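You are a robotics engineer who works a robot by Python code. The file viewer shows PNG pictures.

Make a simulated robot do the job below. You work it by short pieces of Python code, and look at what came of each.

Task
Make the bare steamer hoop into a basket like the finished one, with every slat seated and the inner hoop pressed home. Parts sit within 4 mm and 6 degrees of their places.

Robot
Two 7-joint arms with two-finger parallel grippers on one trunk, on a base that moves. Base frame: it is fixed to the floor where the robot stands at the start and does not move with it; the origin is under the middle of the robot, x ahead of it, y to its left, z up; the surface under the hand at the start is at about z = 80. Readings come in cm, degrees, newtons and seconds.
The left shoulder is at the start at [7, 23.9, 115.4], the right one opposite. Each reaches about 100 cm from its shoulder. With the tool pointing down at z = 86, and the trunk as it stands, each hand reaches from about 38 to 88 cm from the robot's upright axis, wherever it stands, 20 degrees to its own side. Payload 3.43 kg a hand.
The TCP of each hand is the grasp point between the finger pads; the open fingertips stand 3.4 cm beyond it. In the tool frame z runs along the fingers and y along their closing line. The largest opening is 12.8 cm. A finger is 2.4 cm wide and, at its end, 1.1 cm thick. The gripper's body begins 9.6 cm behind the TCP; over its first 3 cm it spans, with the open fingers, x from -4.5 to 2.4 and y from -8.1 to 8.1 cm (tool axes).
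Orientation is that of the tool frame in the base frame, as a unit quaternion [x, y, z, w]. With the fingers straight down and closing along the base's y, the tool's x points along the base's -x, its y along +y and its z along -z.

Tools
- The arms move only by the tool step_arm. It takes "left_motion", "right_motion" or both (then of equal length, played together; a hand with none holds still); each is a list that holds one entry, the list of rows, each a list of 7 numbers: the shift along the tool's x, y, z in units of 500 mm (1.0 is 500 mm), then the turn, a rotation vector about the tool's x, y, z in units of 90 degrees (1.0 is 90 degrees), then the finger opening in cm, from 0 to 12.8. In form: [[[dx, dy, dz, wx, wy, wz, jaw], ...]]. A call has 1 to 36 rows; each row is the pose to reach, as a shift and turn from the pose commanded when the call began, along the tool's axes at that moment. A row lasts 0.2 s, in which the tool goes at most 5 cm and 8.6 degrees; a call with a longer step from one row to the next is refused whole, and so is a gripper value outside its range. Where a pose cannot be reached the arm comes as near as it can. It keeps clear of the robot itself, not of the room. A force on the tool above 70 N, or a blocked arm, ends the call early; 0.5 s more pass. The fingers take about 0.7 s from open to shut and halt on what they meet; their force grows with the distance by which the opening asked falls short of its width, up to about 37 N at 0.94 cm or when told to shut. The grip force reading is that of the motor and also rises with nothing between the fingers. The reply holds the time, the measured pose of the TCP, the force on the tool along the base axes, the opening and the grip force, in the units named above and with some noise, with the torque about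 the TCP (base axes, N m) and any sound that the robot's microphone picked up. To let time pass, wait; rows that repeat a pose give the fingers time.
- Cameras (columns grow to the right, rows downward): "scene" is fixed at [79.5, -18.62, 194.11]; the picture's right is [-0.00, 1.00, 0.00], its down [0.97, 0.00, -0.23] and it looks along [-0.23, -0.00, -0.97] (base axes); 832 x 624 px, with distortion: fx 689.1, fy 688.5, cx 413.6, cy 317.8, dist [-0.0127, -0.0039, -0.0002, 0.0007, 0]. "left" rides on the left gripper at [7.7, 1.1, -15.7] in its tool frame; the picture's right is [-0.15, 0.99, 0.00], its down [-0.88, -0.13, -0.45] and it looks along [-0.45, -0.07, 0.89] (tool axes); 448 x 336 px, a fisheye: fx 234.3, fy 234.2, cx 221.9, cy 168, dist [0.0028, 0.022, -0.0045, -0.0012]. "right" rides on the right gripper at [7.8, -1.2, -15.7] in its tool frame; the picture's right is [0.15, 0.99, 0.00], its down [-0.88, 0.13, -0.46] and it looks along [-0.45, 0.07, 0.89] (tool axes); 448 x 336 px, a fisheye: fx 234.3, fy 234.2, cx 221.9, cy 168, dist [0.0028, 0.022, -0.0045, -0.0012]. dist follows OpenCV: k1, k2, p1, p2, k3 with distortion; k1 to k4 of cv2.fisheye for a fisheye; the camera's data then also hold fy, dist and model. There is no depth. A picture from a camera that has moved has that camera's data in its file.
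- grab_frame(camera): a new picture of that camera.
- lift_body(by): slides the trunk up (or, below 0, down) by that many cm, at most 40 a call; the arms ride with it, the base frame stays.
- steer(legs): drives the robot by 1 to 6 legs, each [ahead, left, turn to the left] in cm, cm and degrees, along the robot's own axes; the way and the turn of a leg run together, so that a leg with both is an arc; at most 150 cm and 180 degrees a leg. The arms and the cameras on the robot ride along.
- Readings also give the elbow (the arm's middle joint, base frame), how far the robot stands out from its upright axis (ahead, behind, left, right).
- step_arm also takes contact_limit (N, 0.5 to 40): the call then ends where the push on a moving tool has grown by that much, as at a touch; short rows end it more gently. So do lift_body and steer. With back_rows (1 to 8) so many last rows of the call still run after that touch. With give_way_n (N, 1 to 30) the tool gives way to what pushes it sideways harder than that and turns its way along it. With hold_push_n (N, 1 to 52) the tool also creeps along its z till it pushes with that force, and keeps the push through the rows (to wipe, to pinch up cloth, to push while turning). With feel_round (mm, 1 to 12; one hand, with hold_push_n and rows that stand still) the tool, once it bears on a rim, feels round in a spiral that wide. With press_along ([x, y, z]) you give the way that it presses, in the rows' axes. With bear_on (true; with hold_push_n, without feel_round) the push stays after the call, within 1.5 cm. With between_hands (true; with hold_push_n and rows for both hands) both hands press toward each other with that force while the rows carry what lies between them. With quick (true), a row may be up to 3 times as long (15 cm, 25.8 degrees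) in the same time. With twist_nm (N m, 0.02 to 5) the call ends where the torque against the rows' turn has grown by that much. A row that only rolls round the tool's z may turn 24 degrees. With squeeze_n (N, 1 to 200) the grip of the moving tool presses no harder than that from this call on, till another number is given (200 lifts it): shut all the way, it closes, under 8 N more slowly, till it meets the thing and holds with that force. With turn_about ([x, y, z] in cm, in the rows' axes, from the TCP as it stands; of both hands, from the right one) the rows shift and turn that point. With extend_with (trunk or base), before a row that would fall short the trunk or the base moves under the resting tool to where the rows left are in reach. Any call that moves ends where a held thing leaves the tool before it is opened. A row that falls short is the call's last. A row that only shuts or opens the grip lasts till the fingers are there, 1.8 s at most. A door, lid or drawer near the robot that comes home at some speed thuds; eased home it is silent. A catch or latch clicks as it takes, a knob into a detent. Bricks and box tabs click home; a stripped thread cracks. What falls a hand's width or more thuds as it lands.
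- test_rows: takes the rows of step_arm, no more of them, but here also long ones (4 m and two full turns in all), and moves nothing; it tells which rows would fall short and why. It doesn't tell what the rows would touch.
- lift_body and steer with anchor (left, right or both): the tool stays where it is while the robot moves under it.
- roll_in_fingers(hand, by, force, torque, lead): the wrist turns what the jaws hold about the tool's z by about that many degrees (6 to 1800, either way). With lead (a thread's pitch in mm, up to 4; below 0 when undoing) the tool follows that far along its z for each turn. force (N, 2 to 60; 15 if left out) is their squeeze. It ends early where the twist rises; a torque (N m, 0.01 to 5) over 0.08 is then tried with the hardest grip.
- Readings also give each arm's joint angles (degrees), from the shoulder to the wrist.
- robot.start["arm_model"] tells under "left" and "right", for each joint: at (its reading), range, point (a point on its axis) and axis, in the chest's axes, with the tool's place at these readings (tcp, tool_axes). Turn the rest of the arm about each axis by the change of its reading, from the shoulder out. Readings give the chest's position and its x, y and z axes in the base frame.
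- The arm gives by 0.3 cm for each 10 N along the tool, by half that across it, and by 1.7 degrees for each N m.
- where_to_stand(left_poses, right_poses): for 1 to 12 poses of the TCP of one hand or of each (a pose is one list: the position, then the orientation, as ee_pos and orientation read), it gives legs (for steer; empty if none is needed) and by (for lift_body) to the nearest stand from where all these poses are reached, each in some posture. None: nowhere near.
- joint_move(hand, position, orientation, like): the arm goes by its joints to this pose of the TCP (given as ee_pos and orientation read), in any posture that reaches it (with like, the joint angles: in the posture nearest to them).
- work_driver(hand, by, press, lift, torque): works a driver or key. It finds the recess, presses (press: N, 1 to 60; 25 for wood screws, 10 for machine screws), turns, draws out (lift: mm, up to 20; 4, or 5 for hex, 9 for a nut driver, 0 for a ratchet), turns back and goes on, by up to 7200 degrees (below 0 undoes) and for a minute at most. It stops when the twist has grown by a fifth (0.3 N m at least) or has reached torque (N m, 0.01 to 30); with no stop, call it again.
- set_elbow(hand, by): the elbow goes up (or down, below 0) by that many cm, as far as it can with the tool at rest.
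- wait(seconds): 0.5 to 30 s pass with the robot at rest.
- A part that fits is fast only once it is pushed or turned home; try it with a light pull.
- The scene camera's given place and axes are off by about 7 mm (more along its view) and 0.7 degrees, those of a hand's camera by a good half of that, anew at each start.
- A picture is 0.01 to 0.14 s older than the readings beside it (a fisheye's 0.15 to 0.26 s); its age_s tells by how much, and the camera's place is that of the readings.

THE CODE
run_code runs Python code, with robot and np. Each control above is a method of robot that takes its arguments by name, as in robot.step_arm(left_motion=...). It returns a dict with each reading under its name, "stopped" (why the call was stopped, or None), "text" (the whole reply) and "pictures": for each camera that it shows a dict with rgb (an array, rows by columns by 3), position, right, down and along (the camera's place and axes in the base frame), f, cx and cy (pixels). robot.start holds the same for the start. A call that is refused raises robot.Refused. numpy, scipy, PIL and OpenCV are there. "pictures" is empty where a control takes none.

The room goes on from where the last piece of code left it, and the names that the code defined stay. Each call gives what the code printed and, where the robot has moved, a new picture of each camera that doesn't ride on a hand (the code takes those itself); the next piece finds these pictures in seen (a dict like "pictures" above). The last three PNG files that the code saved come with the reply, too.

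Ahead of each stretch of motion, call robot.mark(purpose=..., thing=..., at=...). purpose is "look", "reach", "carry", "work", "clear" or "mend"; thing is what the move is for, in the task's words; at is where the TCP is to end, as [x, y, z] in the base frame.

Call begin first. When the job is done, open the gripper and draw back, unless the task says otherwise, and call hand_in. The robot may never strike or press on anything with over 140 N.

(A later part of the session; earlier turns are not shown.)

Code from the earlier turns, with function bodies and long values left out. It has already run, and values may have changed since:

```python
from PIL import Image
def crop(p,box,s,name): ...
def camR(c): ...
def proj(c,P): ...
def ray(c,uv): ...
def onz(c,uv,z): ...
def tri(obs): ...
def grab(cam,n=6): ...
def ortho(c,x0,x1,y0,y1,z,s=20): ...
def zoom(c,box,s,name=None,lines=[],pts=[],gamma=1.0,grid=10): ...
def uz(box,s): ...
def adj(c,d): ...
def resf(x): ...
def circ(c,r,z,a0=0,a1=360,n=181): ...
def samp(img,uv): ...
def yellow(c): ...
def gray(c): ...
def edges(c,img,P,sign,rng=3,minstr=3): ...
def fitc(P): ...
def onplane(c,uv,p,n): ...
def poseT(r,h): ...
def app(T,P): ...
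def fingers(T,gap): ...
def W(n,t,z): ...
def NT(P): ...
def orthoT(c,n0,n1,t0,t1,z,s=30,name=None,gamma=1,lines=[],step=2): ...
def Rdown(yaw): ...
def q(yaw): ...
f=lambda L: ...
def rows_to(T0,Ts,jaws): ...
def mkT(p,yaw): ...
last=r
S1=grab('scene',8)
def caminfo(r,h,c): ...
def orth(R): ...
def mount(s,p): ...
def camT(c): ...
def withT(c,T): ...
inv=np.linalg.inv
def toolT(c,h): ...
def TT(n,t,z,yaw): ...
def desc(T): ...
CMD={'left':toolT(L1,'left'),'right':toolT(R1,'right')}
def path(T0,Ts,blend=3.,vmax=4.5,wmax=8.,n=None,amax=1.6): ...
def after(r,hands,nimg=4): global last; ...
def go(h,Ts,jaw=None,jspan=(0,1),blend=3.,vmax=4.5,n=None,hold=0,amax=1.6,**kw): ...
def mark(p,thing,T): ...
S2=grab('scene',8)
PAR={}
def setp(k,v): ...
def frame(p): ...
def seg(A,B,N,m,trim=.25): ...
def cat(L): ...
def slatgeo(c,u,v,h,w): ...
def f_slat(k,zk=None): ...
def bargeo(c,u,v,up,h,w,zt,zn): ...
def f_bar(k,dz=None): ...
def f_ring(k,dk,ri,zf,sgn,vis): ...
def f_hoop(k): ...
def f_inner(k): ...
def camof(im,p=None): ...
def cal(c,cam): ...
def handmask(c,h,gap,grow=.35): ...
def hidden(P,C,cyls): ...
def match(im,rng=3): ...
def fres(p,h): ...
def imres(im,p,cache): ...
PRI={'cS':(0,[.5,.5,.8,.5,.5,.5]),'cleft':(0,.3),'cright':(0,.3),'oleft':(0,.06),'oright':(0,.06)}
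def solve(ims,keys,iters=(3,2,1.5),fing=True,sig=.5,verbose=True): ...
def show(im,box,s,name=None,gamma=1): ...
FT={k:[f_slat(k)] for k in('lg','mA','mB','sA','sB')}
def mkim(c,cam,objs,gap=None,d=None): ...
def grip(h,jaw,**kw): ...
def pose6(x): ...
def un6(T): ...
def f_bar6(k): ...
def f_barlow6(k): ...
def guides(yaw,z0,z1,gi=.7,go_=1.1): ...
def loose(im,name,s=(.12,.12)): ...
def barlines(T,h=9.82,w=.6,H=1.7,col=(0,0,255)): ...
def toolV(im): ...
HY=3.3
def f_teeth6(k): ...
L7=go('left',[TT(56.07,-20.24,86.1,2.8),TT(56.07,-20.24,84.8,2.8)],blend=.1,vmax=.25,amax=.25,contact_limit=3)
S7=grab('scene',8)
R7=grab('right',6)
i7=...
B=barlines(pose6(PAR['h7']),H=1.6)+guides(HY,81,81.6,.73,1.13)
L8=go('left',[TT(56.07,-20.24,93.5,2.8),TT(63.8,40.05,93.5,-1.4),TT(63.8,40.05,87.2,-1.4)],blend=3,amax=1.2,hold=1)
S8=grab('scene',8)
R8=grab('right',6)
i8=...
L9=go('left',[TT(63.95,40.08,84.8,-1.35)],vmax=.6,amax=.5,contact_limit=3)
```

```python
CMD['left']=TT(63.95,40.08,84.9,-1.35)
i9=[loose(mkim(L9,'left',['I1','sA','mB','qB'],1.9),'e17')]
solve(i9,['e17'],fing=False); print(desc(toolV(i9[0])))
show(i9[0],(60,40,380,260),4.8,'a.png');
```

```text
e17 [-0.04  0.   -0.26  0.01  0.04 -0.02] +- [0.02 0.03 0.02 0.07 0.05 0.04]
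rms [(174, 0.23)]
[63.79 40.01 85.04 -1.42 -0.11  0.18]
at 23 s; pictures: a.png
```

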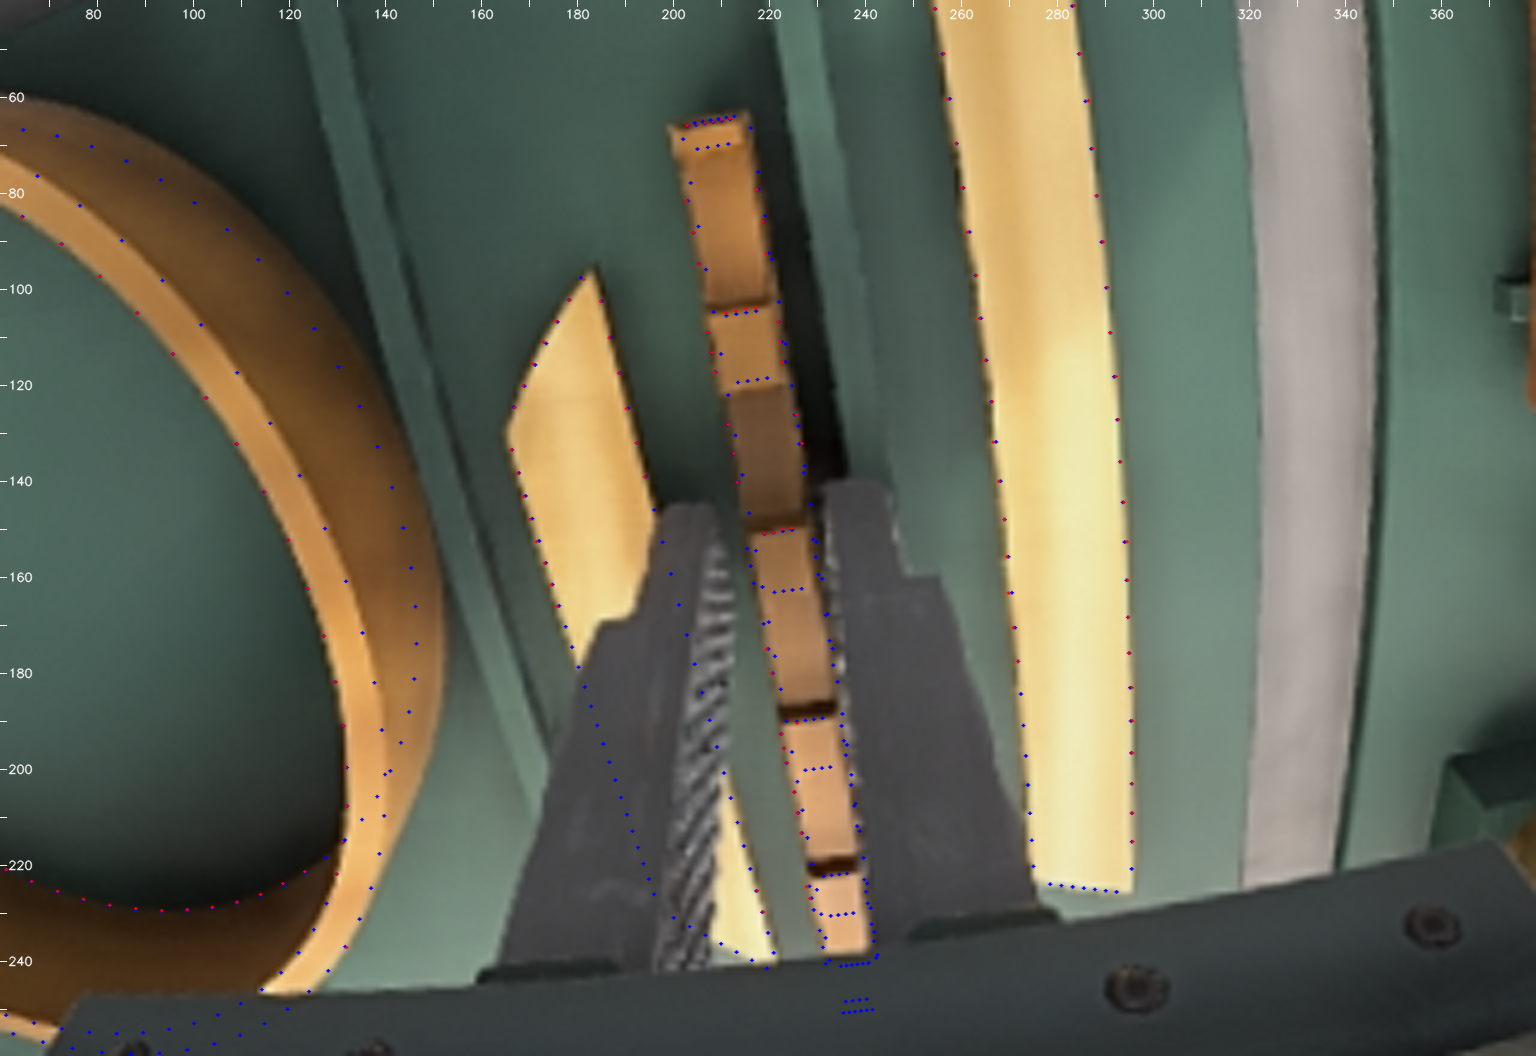

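```python
L10=grip('left',0,squeeze_n=25)
assert 1.0<last['left_finger_gap']<1.3
def HP(u,v):
    a=np.radians(HY); return PAR['H'][0]+u*np.cos(a)-v*np.sin(a),PAR['H'][1]+u*np.sin(a)+v*np.cos(a)
n,t=HP(-2.05,4); print(n,t)
mark('carry','second cross bar',TT(n,t,84.9,HY))
L11=go('left',[TT(63.95,40.08,93.5,-1.35),TT(n-.1,t,93.5,HY-.2),TT(n-.1,t,90.6,HY-.2)],blend=3,amax=1.2,hold=1)
S11=grab('scene',8);R11=grab('right',6)
def newbar(k,x,sz=.5,sp=1.):
    setp(k,x);PRI[k]=(PAR[k].copy(),[9,9,sz,9,sp,.3]);FT[k]=[f_bar6(k),f_barlow6(k),f_teeth6(k)];FT[k][0]['vis']='back'
newbar('h11',[*HP(0,4),87.95,HY,0,0])
i11=[loose(mkim(L11,'left',['H','h11','pA','lg'],1.12),'e18'),mkim(S11,'S',['h11','pA']),loose(mkim(R11,'right',['h11','pA','H','lg','mA'],12.8),'e19')]
solve(i11,['h11','pA','e18','e19'],fing=False)
print(desc(toolV(i11[0])), (inv(toolV(i11[0]))@pose6(PAR['h11']))[:3,3], HP(0,4),HP(0,-4))
B=barlines(pose6(PAR['h11']),H=1.6)+barlines(pose6(PAR['pA']),H=1.6)+guides(HY,81,81.6,.73,1.13)
Image.fromarray(np.hstack([zoom(camof(i11[0]),(130,40,270,240),6,lines=B),zoom(cal(S11,'S'),(250,225,350,375),8,lines=B,gamma=.7)])).save('a.png')
```

```text
left cmd  [63.95 40.08 84.9  -1.35 -0.   -0.  ]
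     read [63.99 39.98 85.05 -1.48 -0.15  0.21]
     cam  [63.91 40.01 84.83 -1.47 -0.08  0.23]
     F [ 0.22 -1.1  -0.2 ] M [-0.   -0.02 -0.01] gap 1.13 grip 24.0 q [81.9, 70.5, -90.0, 108.4, -95.0, 83.3, -143.1]
t 23.5 stopped: None ["left joints allow a turn about the tool's z of: [30.0, -310.0]"]
60.0089781218122 -12.00666692801324
left cmd  [ 59.91 -12.01  90.6    3.1   -0.    -0.  ]
     read [ 59.86 -12.06  90.77   2.95  -0.25   0.06]
     cam  [ 59.86 -12.08  90.58   2.95  -0.28   0.09]
     F [ 0.26 -0.11 -0.3 ] M [ 0.    0.02 -0.01] gap 1.13 grip 23.9 q [87.9, 8.5, -88.9, 106.2, -92.2, 91.2, -79.1]
t 28.1 stopped: None ["left joints allow a turn about the tool's z of: [90.0, -250.0]"]
h11 [ 62.03 -12.03  87.91   3.32  -0.65  -0.09] +- [0.03 0.02 0.06 0.17 0.62 0.29]
pA [ 62.36 -19.87  82.22   3.29  -0.47  -0.2 ] +- [0.02 0.02 0.04 0.17 0.38 0.29]
e18 [-0.09  0.13 -0.12 -0.01  0.03 -0.07] +- [0.04 0.05 0.01 0.1  0.06 0.06]
e19 [ 0.02 -0.01 -0.03 -0.01  0.02  0.14] +- [0.06 0.07 0.08 0.08 0.07 0.06]
rms [(181, 0.22), (86, 0.46), (203, 0.3)]
[ 59.92 -12.16  90.75   3.03  -0.29   0.1 ] [-2.11  0.02  2.85] (np.float64(62.055578845870954), np.float64(-11.888660672746129)) (np.float64(62.5160910615475), np.float64(-19.875395205658357))
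at 28 s; pictures: scene, a.png
```

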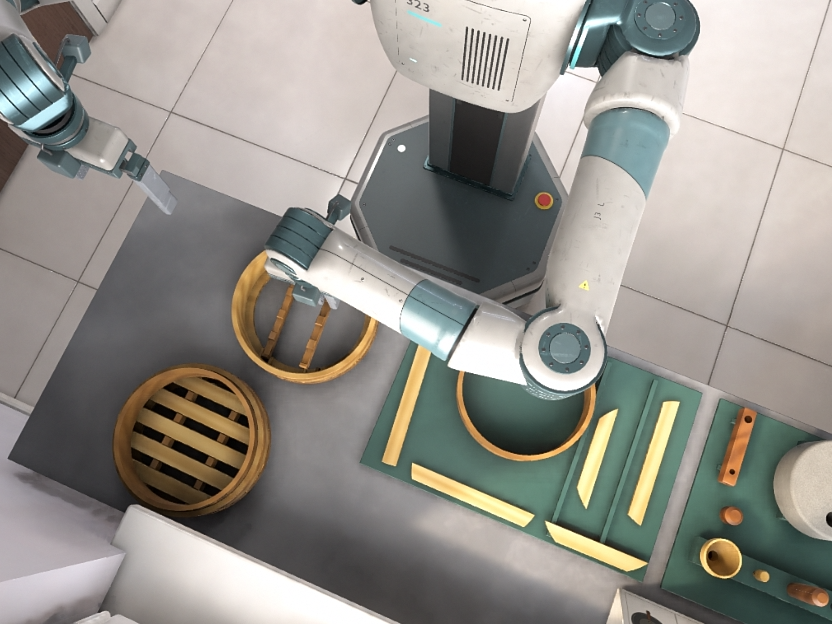

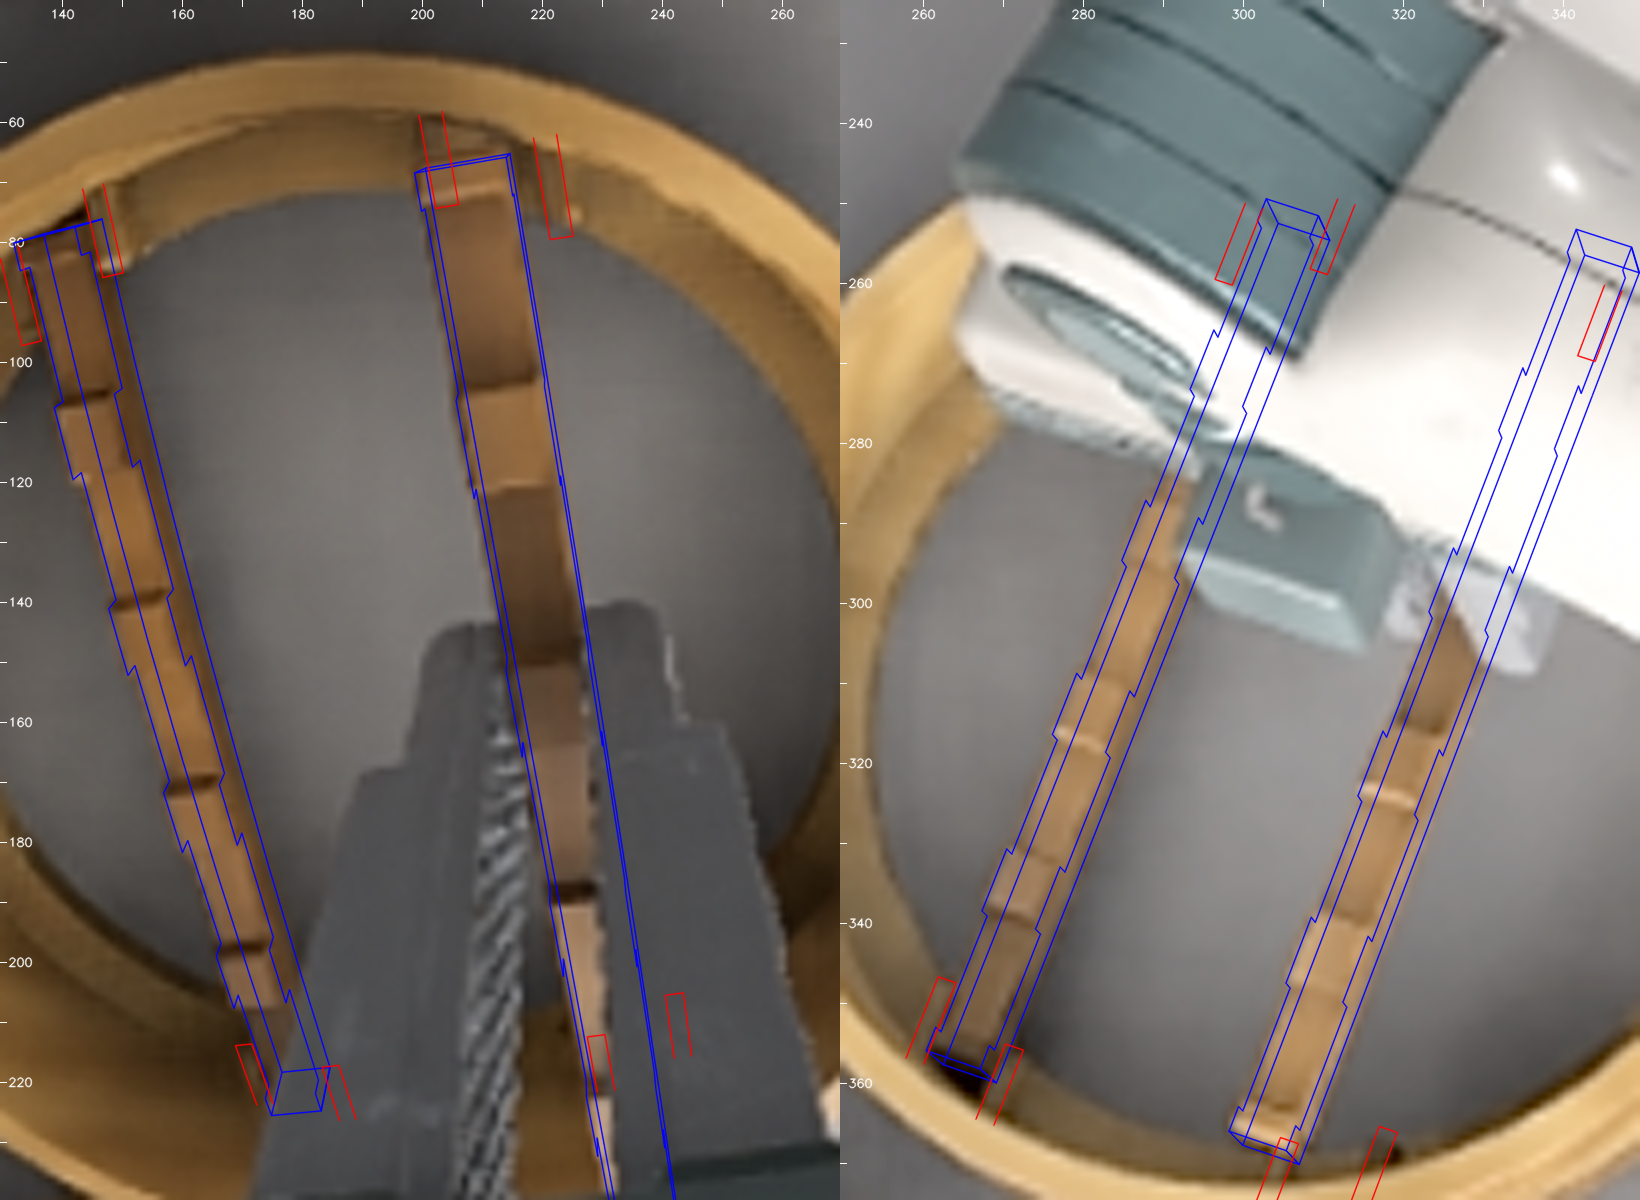

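```python
L12=go('left',[TT(59.86,-11.88,89.9,3.1),TT(59.86,-11.88,86.1,3.1)],blend=.4,amax=.5,hold=1)
S12=grab('scene',8);R12=grab('right',6)
newbar('h12',[*HP(0,4),83.45,HY,0,0])
i12=[loose(mkim(L12,'left',['H','h12','pA','lg'],1.12),'e20'),mkim(S12,'S',['h12','pA']),loose(mkim(R12,'right',['h12','pA','H','lg','mA'],12.8),'e21')]
solve(i12,['h12','pA','e20','e21'],fing=False)
print(desc(toolV(i12[0])), (inv(toolV(i12[0]))@pose6(PAR['h12']))[:3,3], HP(0,4),HP(0,-4))
Image.fromarray(np.hstack([zoom(camof(i12[0]),(110,40,270,240),6,gamma=.7),zoom(cal(S12,'S'),(260,235,350,385),8,gamma=.7)])).save('a.png')
```

```text
left cmd  [ 59.86 -11.88  86.1    3.1   -0.    -0.  ]
     read [ 59.76 -11.9   86.32   2.95  -0.25   0.06]
     cam  [ 59.89 -11.92  86.29   2.95  -0.2    0.02]
     F [ 0.91  0.15 -0.3 ] M [0.03 0.   0.01] gap 1.13 grip 24.3 q [84.4, 8.7, -91.8, 106.0, -96.5, 88.8, -79.2]
t 29.7 stopped: None ["left joints allow a turn about the tool's z of: [90.0, -250.0]"]
h12 [ 61.9  -11.82  83.59   3.54  -0.69  -0.03] +- [0.02 0.02 0.05 0.15 0.46 0.3 ]
pA [ 62.37 -19.88  82.24   3.62  -0.82  -0.18] +- [0.02 0.02 0.03 0.17 0.32 0.29]
e20 [-0.05  0.14 -0.17  0.01  0.06 -0.14] +- [0.03 0.04 0.01 0.09 0.06 0.09]
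e21 [ 0.02  0.05  0.03 -0.08  0.03  0.01] +- [0.06 0.07 0.08 0.08 0.07 0.06]
rms [(173, 0.21), (75, 0.45), (209, 0.3)]
[ 59.92 -11.95  86.5    3.1   -0.19   0.02] [-1.98  0.03  2.91] (np.float64(62.055578845870954), np.float64(-11.888660672746129)) (np.float64(62.5160910615475), np.float64(-19.875395205658357))
at 30 s; pictures: scene, a.png
```

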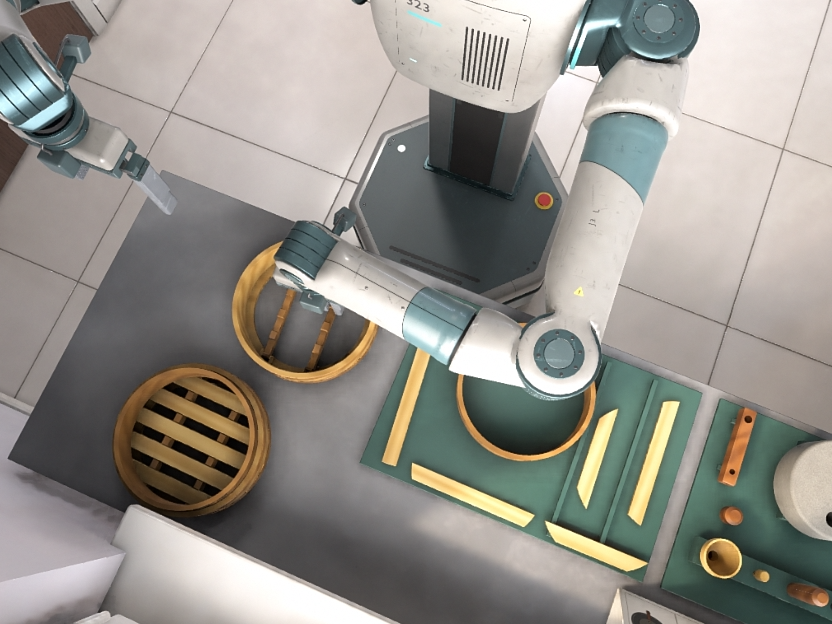

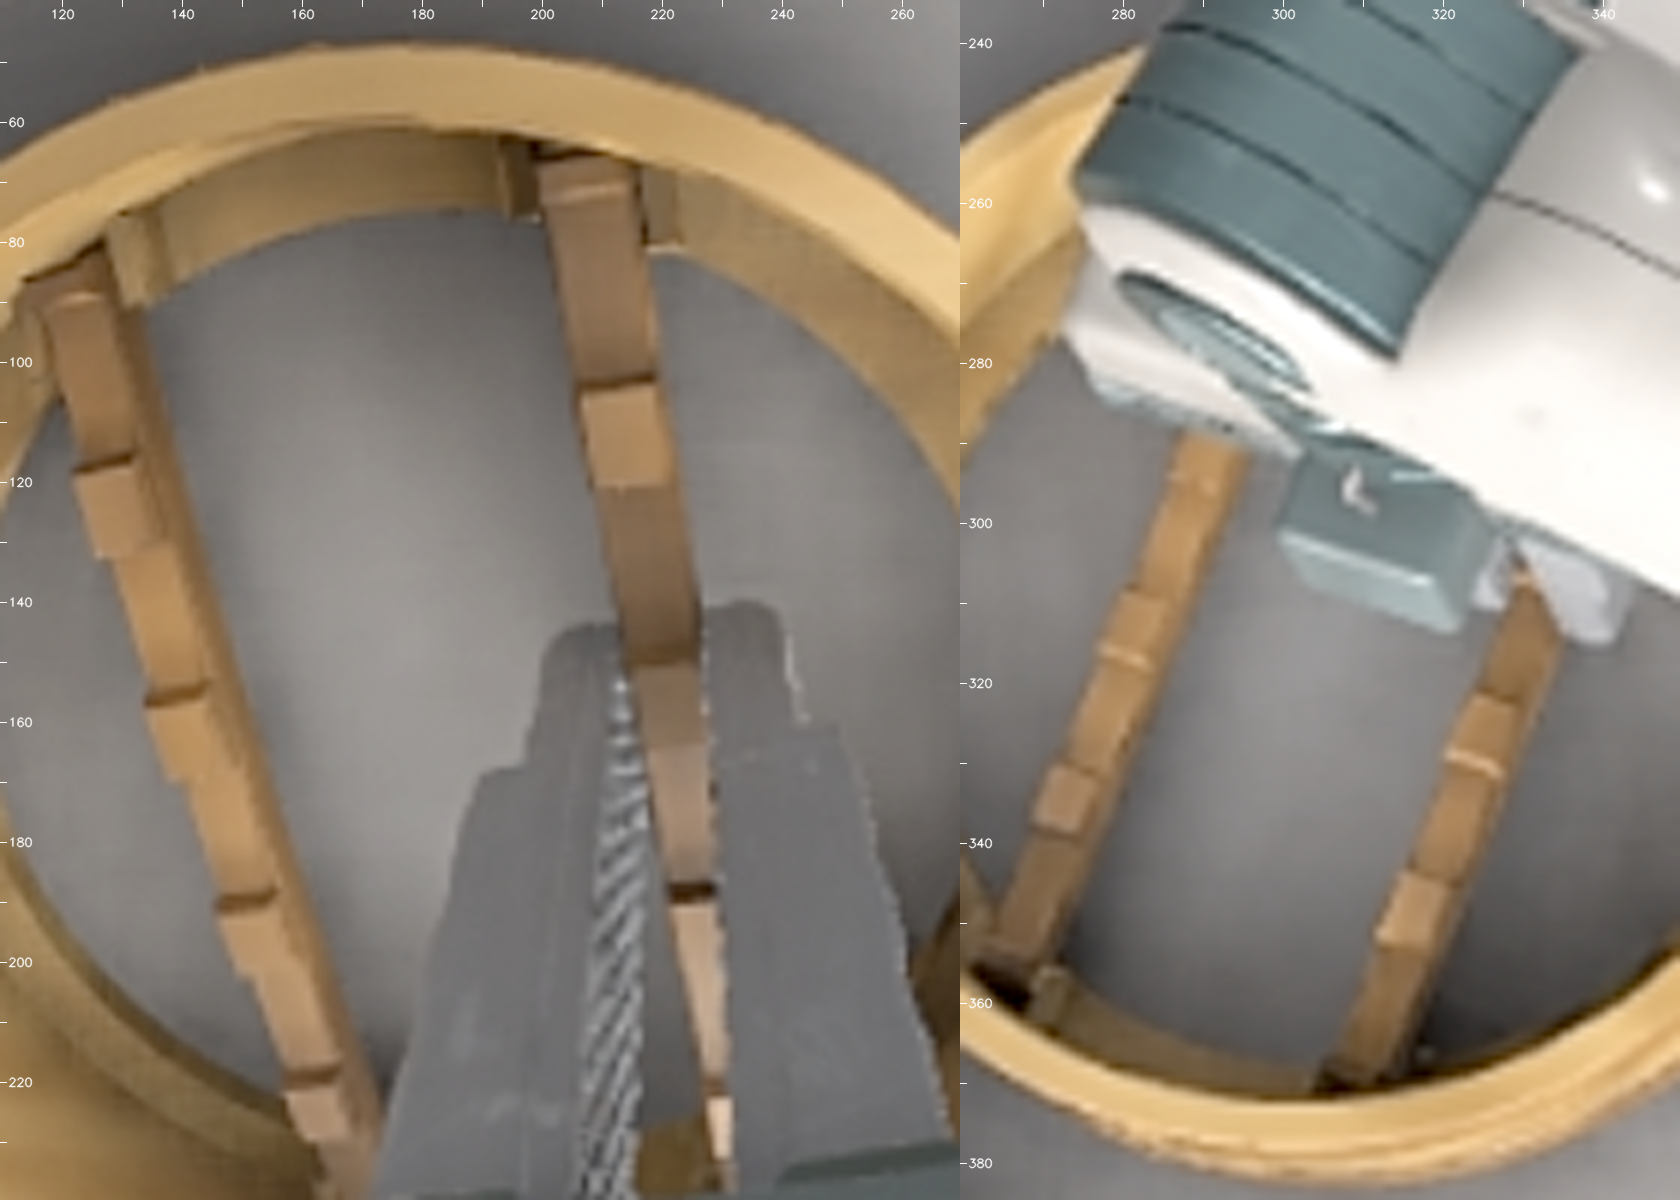

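```python
def down(h,n,t,z,yaw,lim=3,v=.3):
    z0=desc(CMD[h])[2]
    c=go(h,[TT(n,t,z0-min(.3,(z0-z)/3),yaw),TT(n,t,z,yaw)],blend=.1,vmax=v,amax=.3,contact_limit=lim)
    if last['stopped']: CMD[h]=TT(n,t,(desc(toolT(c,h))[2]+last[h+'_ee_pos'][2])/2-.03,yaw)
    return c
L13=down('left',59.92,-11.93,84.72,3.05)
S13=grab('scene',8);R13=grab('right',6)
newbar('pB',[61.95,-11.89,82.24,HY,0,0])
i13=[loose(mkim(L13,'left',['H','pB','pA','lg'],1.12),'e22'),mkim(S13,'S',['pB','pA']),loose(mkim(R13,'right',['pB','pA','H','lg','mA'],12.8),'e23')]
solve(i13,['pB','pA','e22','e23'],fing=False)
print(desc(toolV(i13[0])), (inv(toolV(i13[0]))@pose6(PAR['pB']))[:3,3])
Image.fromarray(np.hstack([zoom(camof(i13[0]),(100,40,270,240),6,gamma=.7),zoom(cal(S13,'S'),(260,235,350,385),8,gamma=.7)])).save('a.png')
```

```text
left cmd  [ 59.92 -11.93  84.72   3.05  -0.    -0.  ]
     read [ 59.86 -12.    84.89   2.94  -0.11  -0.02]
     cam  [ 59.89 -11.99  85.     2.96  -0.15   0.06]
     F [ 0.18 -0.46  0.3 ] M [-0.06  0.03  0.  ] gap 1.13 grip 24.8 q [83.4, 8.6, -92.7, 105.4, -97.6, 88.1, -79.7]
t 31.7 stopped: stopped in row 6 (left hand): the force on the tool changed by as much as was asked; the commanded pose now lies on the row's line, as far along as the tool got ["left joints allow a turn about the tool's z of: [90.0, -260.0]", "stopped in row 6 (left hand): the force on the tool changed by as much as was asked; the commanded pose now lies on the row's line, as far along as the tool got"]
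pB [ 62.04 -11.86  82.22   3.6   -0.5   -0.02] +- [0.02 0.02 0.05 0.16 0.48 0.3 ]
pA [ 62.38 -19.89  82.25   3.66  -0.71  -0.13] +- [0.02 0.02 0.03 0.17 0.3  0.29]
e22 [-0.04  0.16  0.04 -0.    0.12 -0.12] +- [0.03 0.04 0.01 0.09 0.06 0.09]
e23 [ 0.    0.06  0.01 -0.09  0.05 -0.02] +- [0.06 0.07 0.08 0.08 0.07 0.06]
rms [(167, 0.21), (70, 0.38), (197, 0.3)]
[ 60.05 -12.    85.04   3.13  -0.16   0.02] [-1.99  0.04  2.83]
at 32 s; pictures: scene, a.png
```

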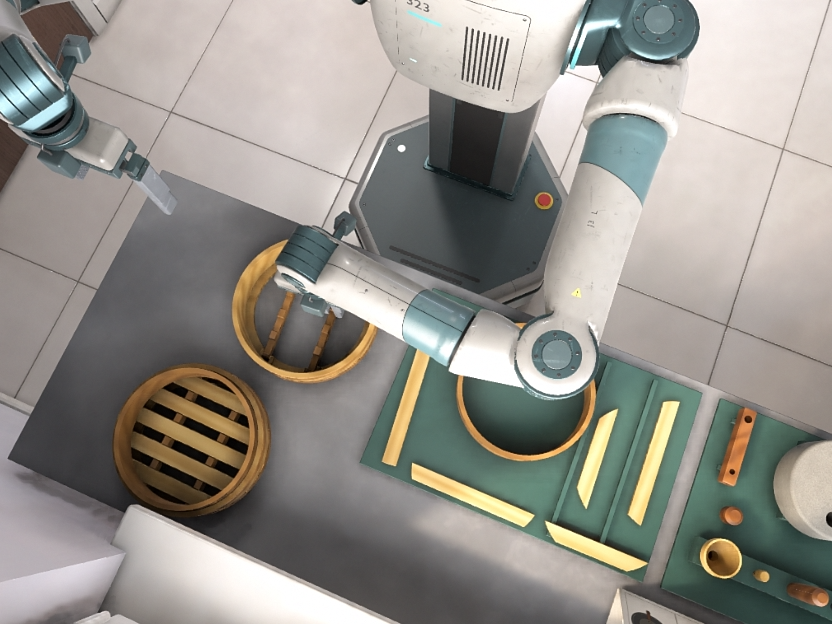

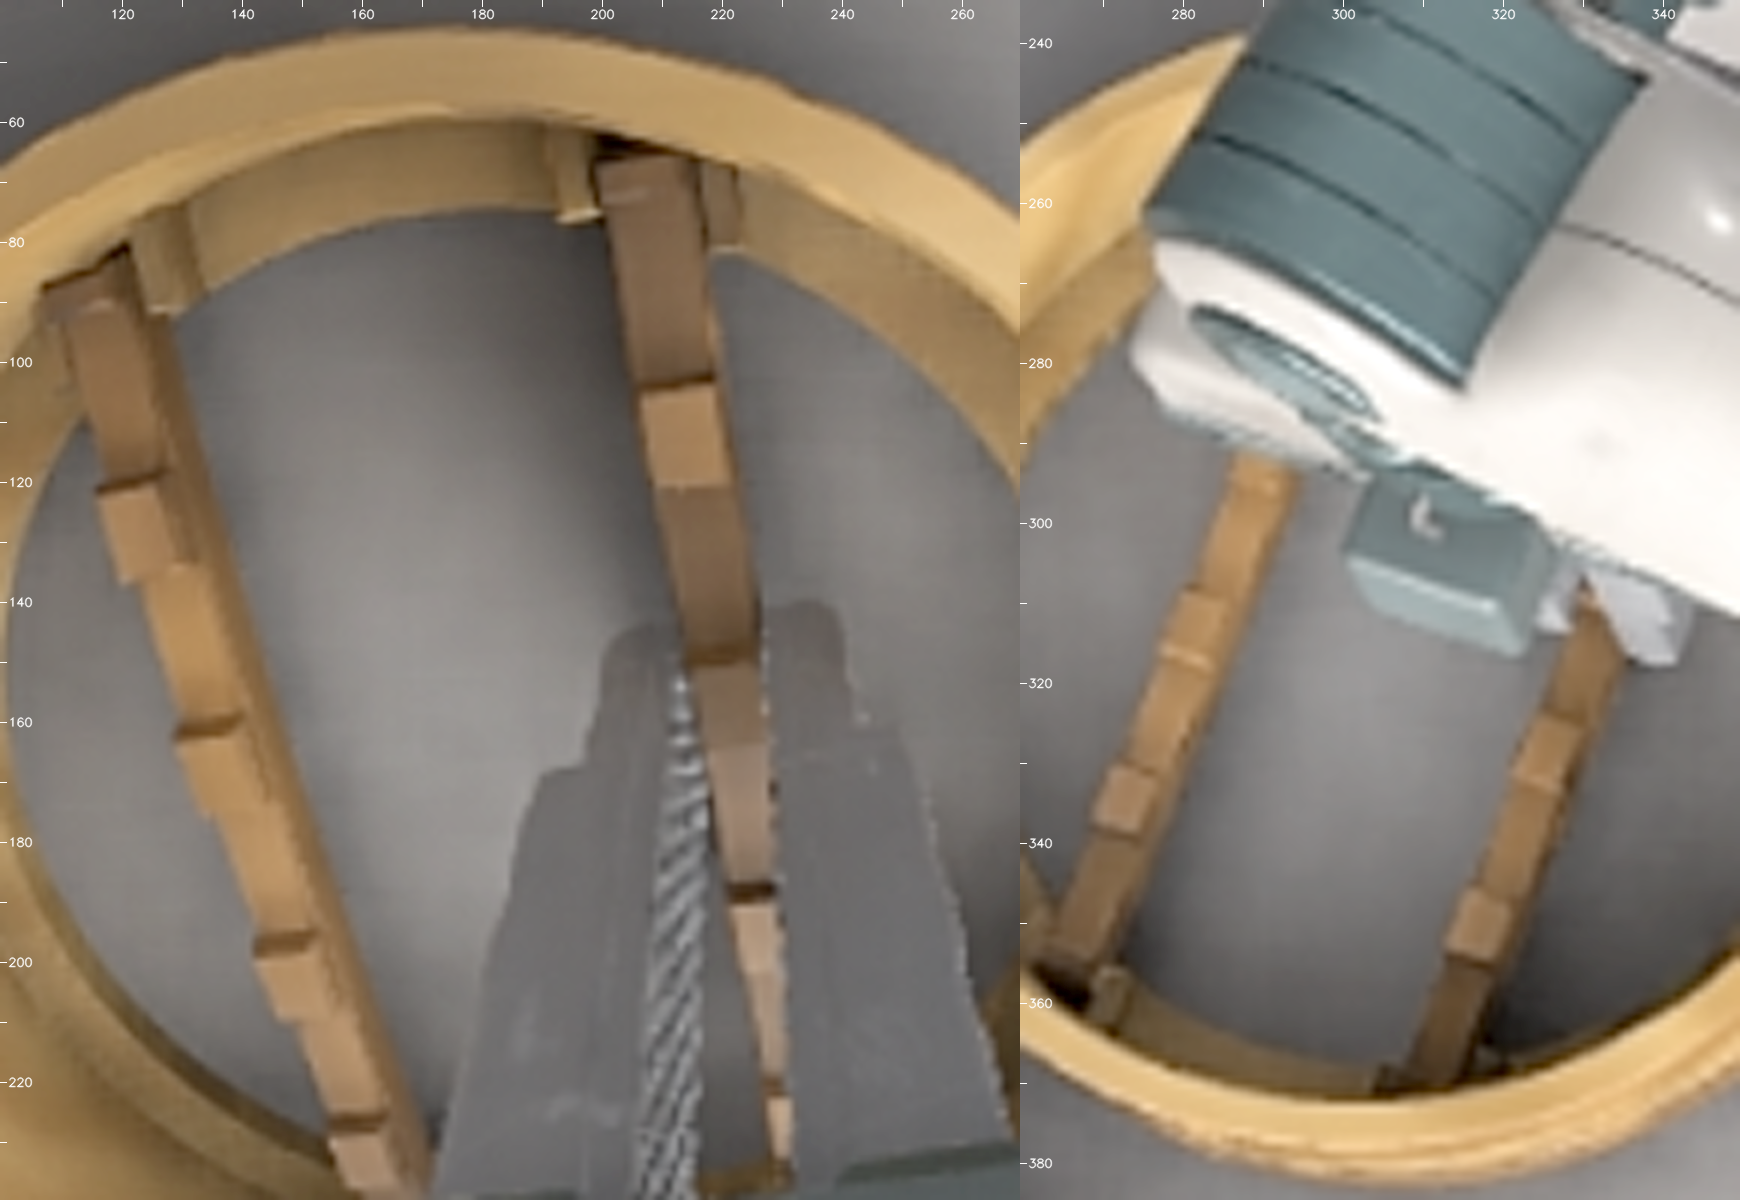

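```python
mark('clear','second cross bar',TT(59.92,-11.93,92,3.05))
grip('left',1.9)
mark('reach','long middle slat',TT(69.58,5.45,84.2,4.85))
L14=go('left',[TT(59.92,-11.93,92.5,3.05),TT(69.58,5.45,92.5,4.7),TT(69.58,5.45,86,4.7)],jaw=3.5,jspan=(.2,.6),blend=2.5,amax=1.2,hold=2)
S14=grab('scene',8)
NE=[30]
def fitview(c,objs,keys=[],extra=[],h='left',verbose=True,iters=(3,2,1.5)):
    NE[0]+=1; e='e%d'%NE[0]; im=loose(mkim(c,h,objs,c.get('gap',12.8)),e)
    solve([im]+extra,[e]+keys+[x['d'] for x in extra if 'd' in x],fing=False,verbose=verbose,iters=iters)
    print('tool by vision',desc(toolV(im)),'minus cmd',desc(toolV(im))-desc(CMD[h])); return im
i14=fitview(L14,['H','lg','I1','mA'])
show(i14,(0,20,448,260),3.5,'a.png')
orthoT(cal(S14,'S'),49,76,-29,-2,82.2,40,'b.png',gamma=.6);
```

```text
left cmd  [ 59.92 -11.93  84.92   3.05  -0.    -0.  ]
     read [ 59.92 -12.06  84.95   2.94  -0.11  -0.02]
     cam  [ 59.84 -11.98  84.97   3.09  -0.05   0.01]
     F [-0.13  0.06  0.7 ] M [0.02 0.01 0.02] gap 1.92 grip 0.1 q [83.4, 8.5, -92.7, 105.3, -97.6, 88.2, -79.6]
t 32.3 stopped: None ["left joints allow a turn about the tool's z of: [90.0, -260.0]"]
left cmd  [69.58  5.45 86.    4.7  -0.   -0.  ]
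     read [69.63  5.37 86.16  4.79 -0.2  -0.16]
     cam  [69.58  5.4  86.21  4.94 -0.1  -0.3 ]
     F [0.85 0.02 0.  ] M [0.01 0.01 0.02] gap 3.48 grip 0.1 q [83.7, 29.2, -89.4, 103.1, -96.2, 88.8, -101.0]
t 35.2 stopped: None ["left joints allow a turn about the tool's z of: [70.0, -280.0]"]
e31 [ 0.09  0.04 -0.09  0.06 -0.11 -0.19] +- [0.02 0.03 0.02 0.06 0.04 0.02]
rms [(169, 0.2)]
tool by vision [69.56  5.45 86.31  5.06 -0.03 -0.11] minus cmd [-0.02  0.    0.31  0.36 -0.03 -0.11]
at 35 s; pictures: scene, a.png, b.png
```

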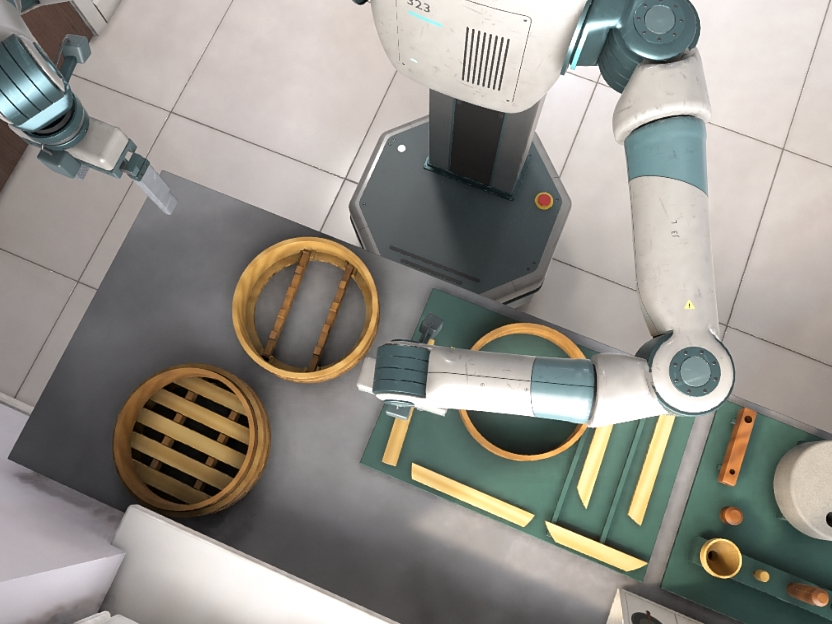

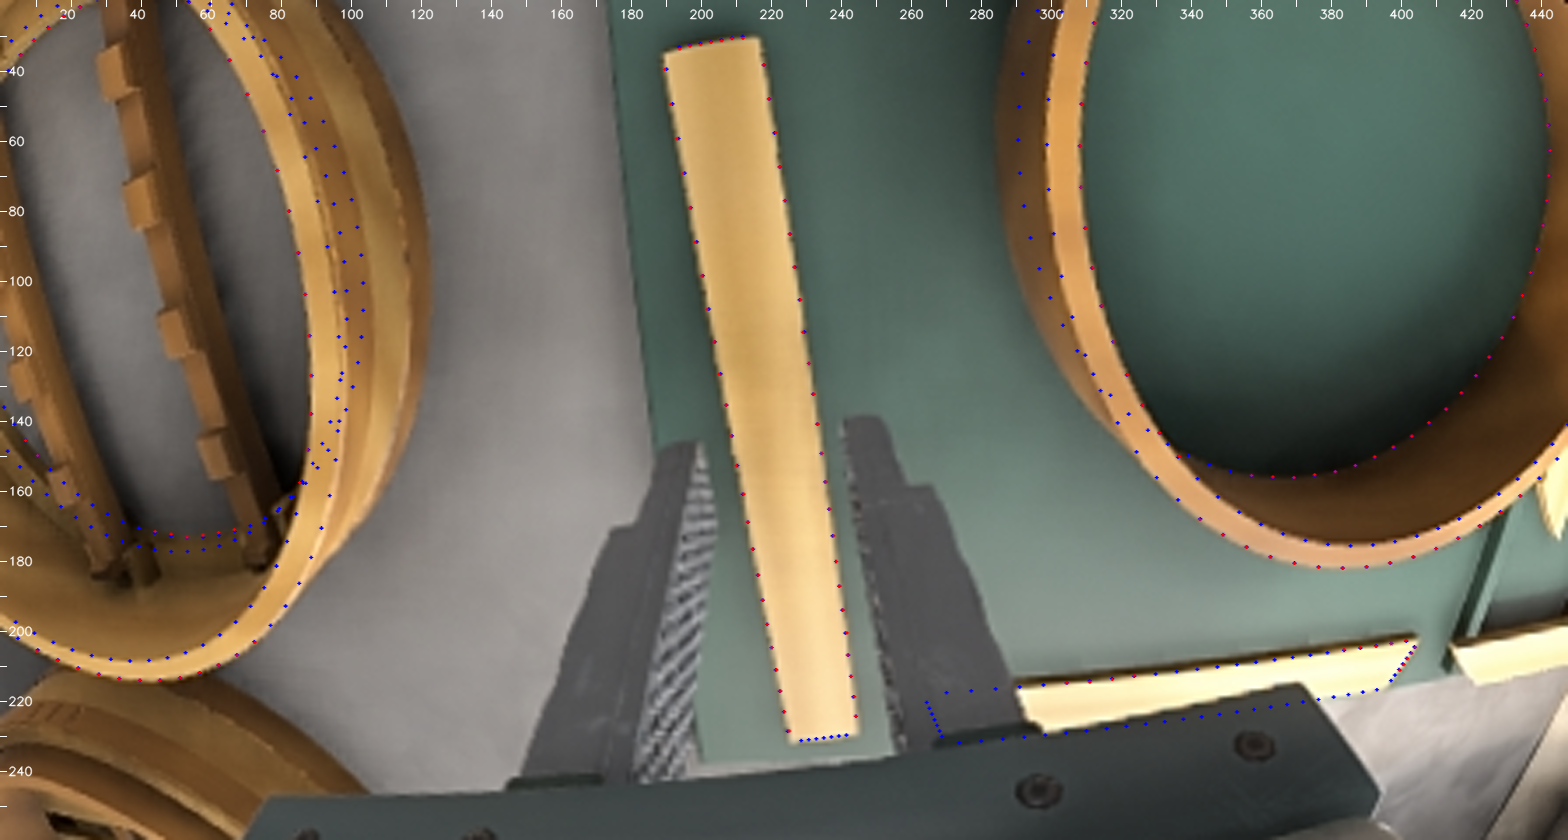

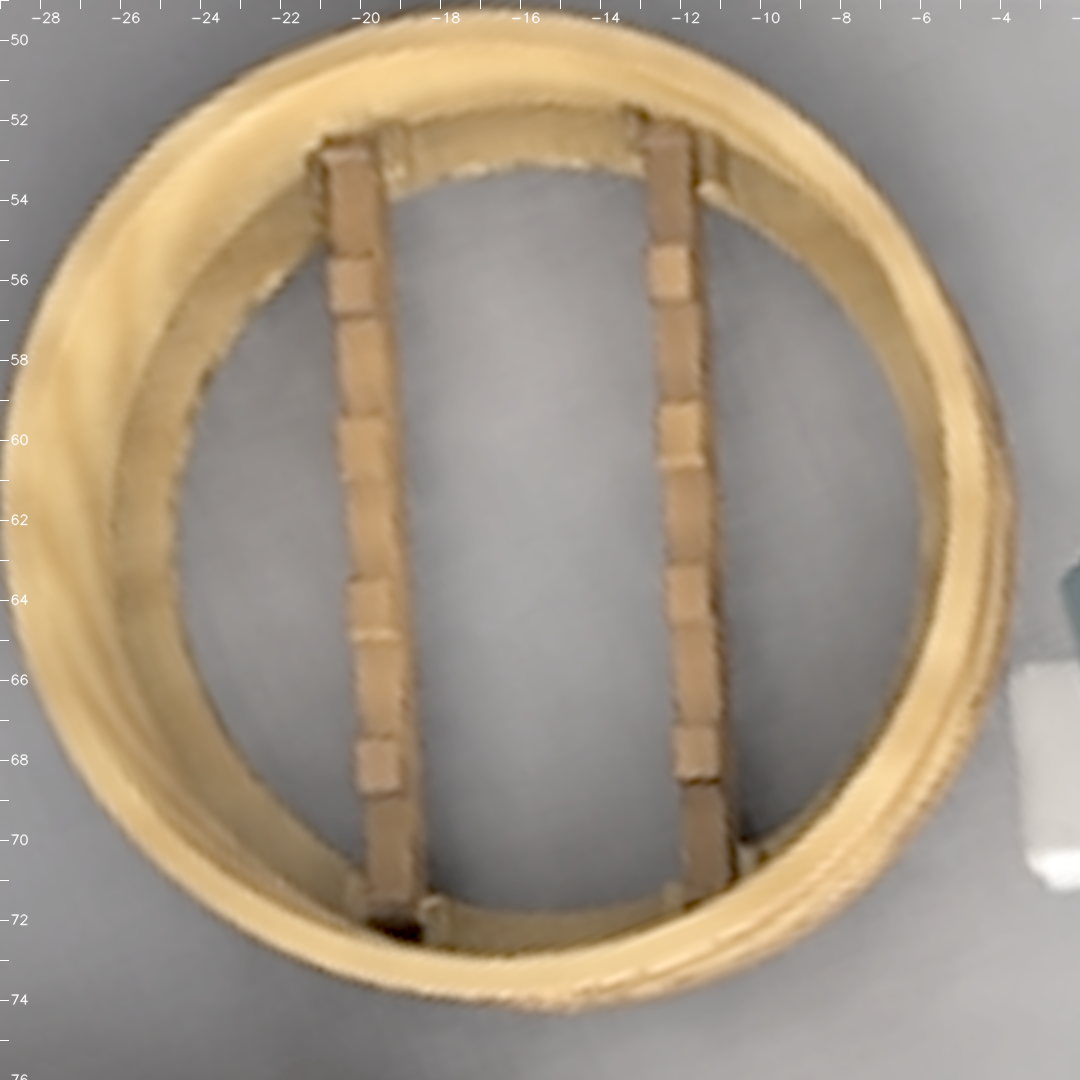

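```python
L15=down('left',69.58,5.45,83.85,4.6,lim=2.5,v=.4)
i15=fitview(L15,['lg','I1','mA'])
assert desc(toolV(i15))[2]<84.5
L16=grip('left',0,squeeze_n=20)
Image.fromarray(np.hstack([zoom(L15,(150,10,300,250),5),zoom(L16,(150,10,300,250),5)])).save('a.png')
Hs=PAR['H'].copy()
for c in(S1,S2,S8,S14):
    solve([mkim(c,'S',['H'])],['H'],fing=False)
setp('H',Hs)
```

```text
left cmd  [69.58  5.45 83.85  4.6  -0.   -0.  ]
     read [69.6   5.4  84.22  4.79 -0.22 -0.05]
     cam  [69.5   5.37 84.18  4.89 -0.14 -0.11]
     F [ 0.35 -1.15  0.6 ] M [0.01 0.01 0.01] gap 3.47 grip 0.2 q [82.0, 29.1, -90.2, 102.6, -98.0, 87.5, -101.2]
t 37.4 stopped: stopped in row 7 (left hand): the force on the tool changed by as much as was asked; the commanded pose now lies on the row's line, as far along as the tool got ["left joints allow a turn about the tool's z of: [70.0, -280.0]", "stopped in row 7 (left hand): the force on the tool changed by as much as was asked; the commanded pose now lies on the row's line, as far along as the tool got"]
e32 [ 0.05  0.04 -0.02 -0.01  0.01 -0.07] +- [0.02 0.03 0.02 0.09 0.07 0.06]
rms [(98, 0.2)]
tool by vision [69.53  5.42 84.21  4.95 -0.15 -0.08] minus cmd [-0.05 -0.03  0.04  0.35 -0.15 -0.08]
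left cmd  [69.58  5.45 84.17  4.6  -0.   -0.  ]
     read [69.63  5.41 84.23  4.9  -0.   -0.  ]
     cam  [69.57  5.43 84.22  4.76 -0.06  0.1 ]
     F [0.46 0.18 1.5 ] M [0.01 0.05 0.02] gap 2.3 grip 18.0 q [82.0, 29.2, -90.1, 102.4, -97.9, 87.3, -101.6]
t 38.6 stopped: None ["left joints allow a turn about the tool's z of: [70.0, -280.0]"]
H [ 62.29 -15.88] +- [0.01 0.01]
rms [(87, 0.12)]
H [ 62.29 -15.88] +- [0.01 0.01]
rms [(87, 0.12)]
H [ 62.24 -15.88] +- [0.01 0.02]
rms [(85, 0.12)]
H [ 62.12 -15.84] +- [0.01 0.01]
rms [(83, 0.18)]
at 39 s; pictures: scene, a.png
```

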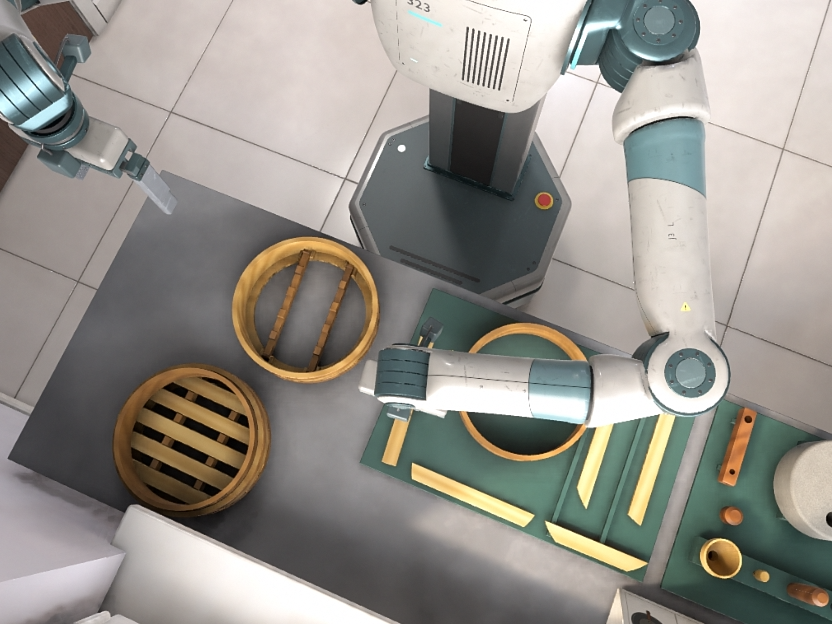

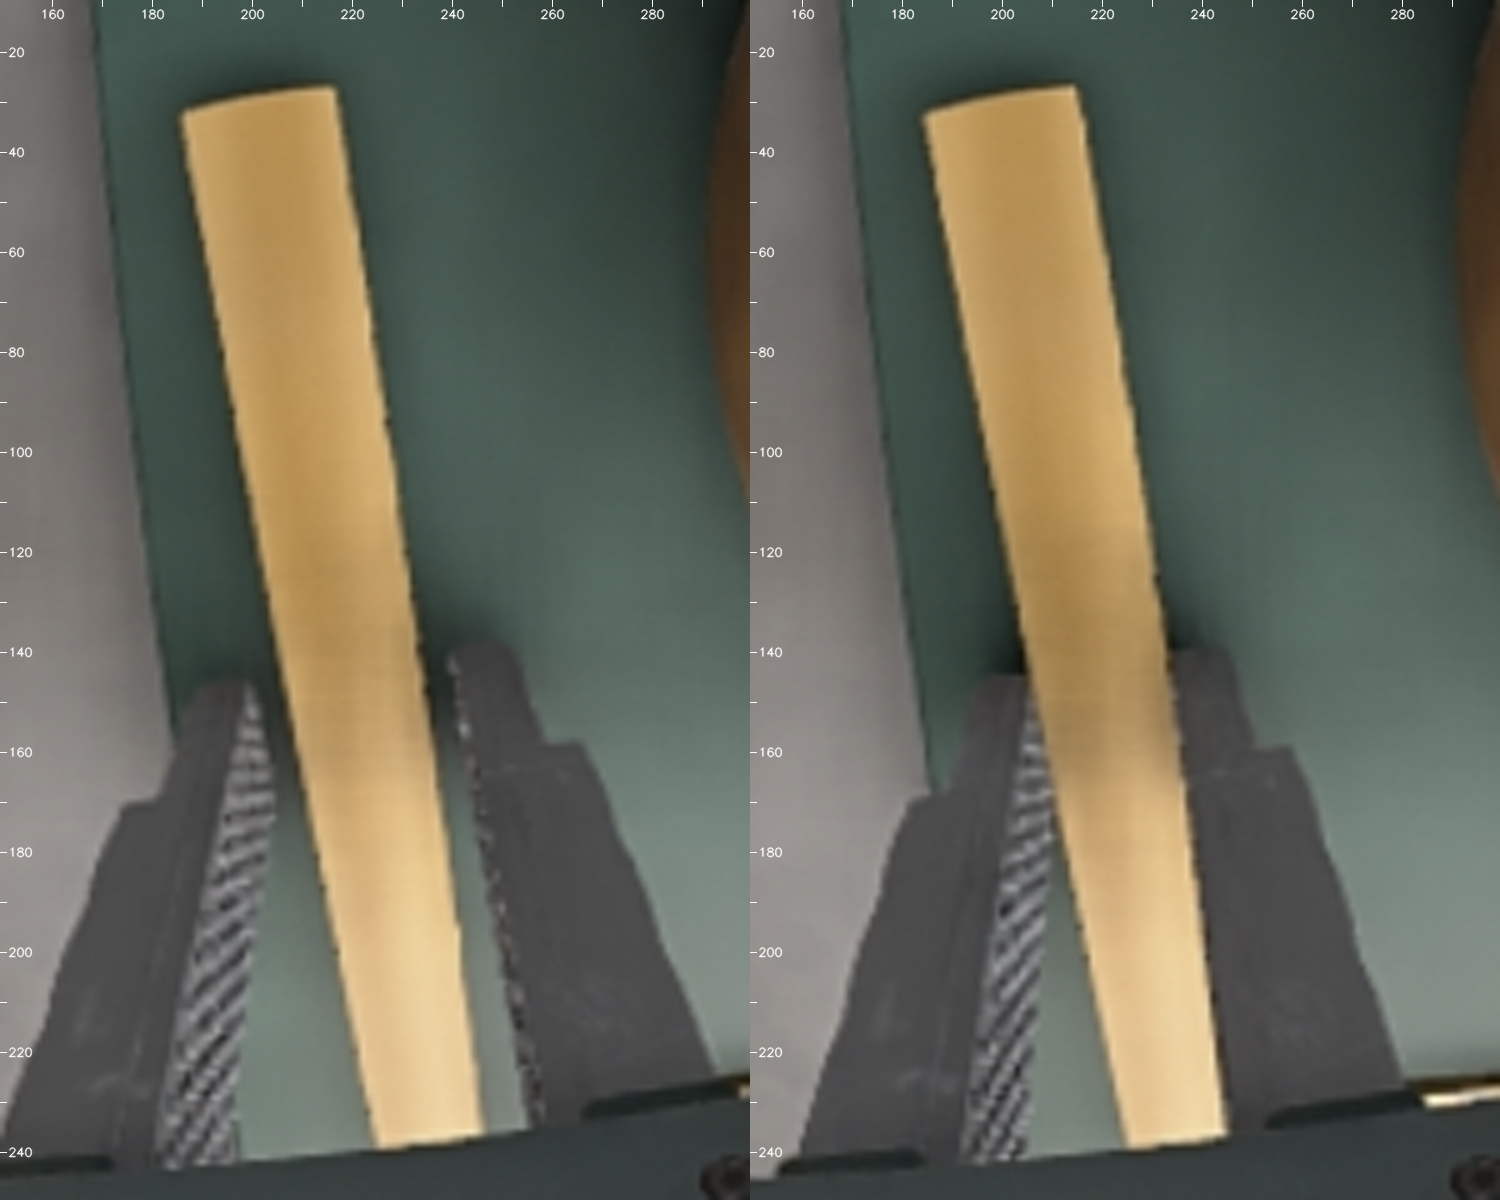

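```python
R14=grab('right',6)
iS=mkim(S14,'S',['H','pA','pB']);iR=loose(mkim(R14,'right',['H','pA','pB','mA'],12.8),'e24')
solve([iS,iR],['H','pA','pB','e24'],fing=False)
mark('carry','long middle slat',TT(62.15,-15.85,85.4,92.6))
L17=go('left',[TT(69.58,5.45,92,4.6),TT(62.15,-15.85,92,92.3),TT(62.15,-15.85,89.9,92.3)],blend=2.2,amax=1.2,hold=2)
S17=grab('scene',8);R17=grab('right',6)
zoom(L17,(80,0,380,250),5,'a.png',gamma=.8)
zoom(R17,(270,60,448,220),6,'b.png',gamma=.8);
```

```text
H [ 62.12 -15.84] +- [0.01 0.01]
pA [ 62.32 -19.84  82.12   3.34  -0.84  -0.11] +- [0.03 0.02 0.05 0.19 0.49 0.3 ]
pB [ 61.99 -11.86  82.18   3.24  -0.68  -0.06] +- [0.03 0.02 0.05 0.18 0.47 0.3 ]
e24 [ 0.   -0.01 -0.06 -0.05  0.02  0.06] +- [0.07 0.08 0.08 0.09 0.08 0.07]
rms [(202, 0.26), (171, 0.35)]
left cmd  [ 62.15 -15.85  89.9   92.3   -0.    -0.  ]
     read [ 62.14 -15.86  89.83  92.16   0.06   0.1 ]
     cam  [ 62.24 -15.75  89.93  92.29   0.07   0.08]
     F [-0.22  0.56  0.6 ] M [-0.    0.03  0.02] gap 2.3 grip 17.9 q [85.5, 3.5, -87.1, 97.3, -94.3, 92.9, 6.0]
t 42.8 stopped: None ["left joints allow a turn about the tool's z of: [170.0, -170.0]"]
at 43 s; pictures: scene, a.png, b.png
```

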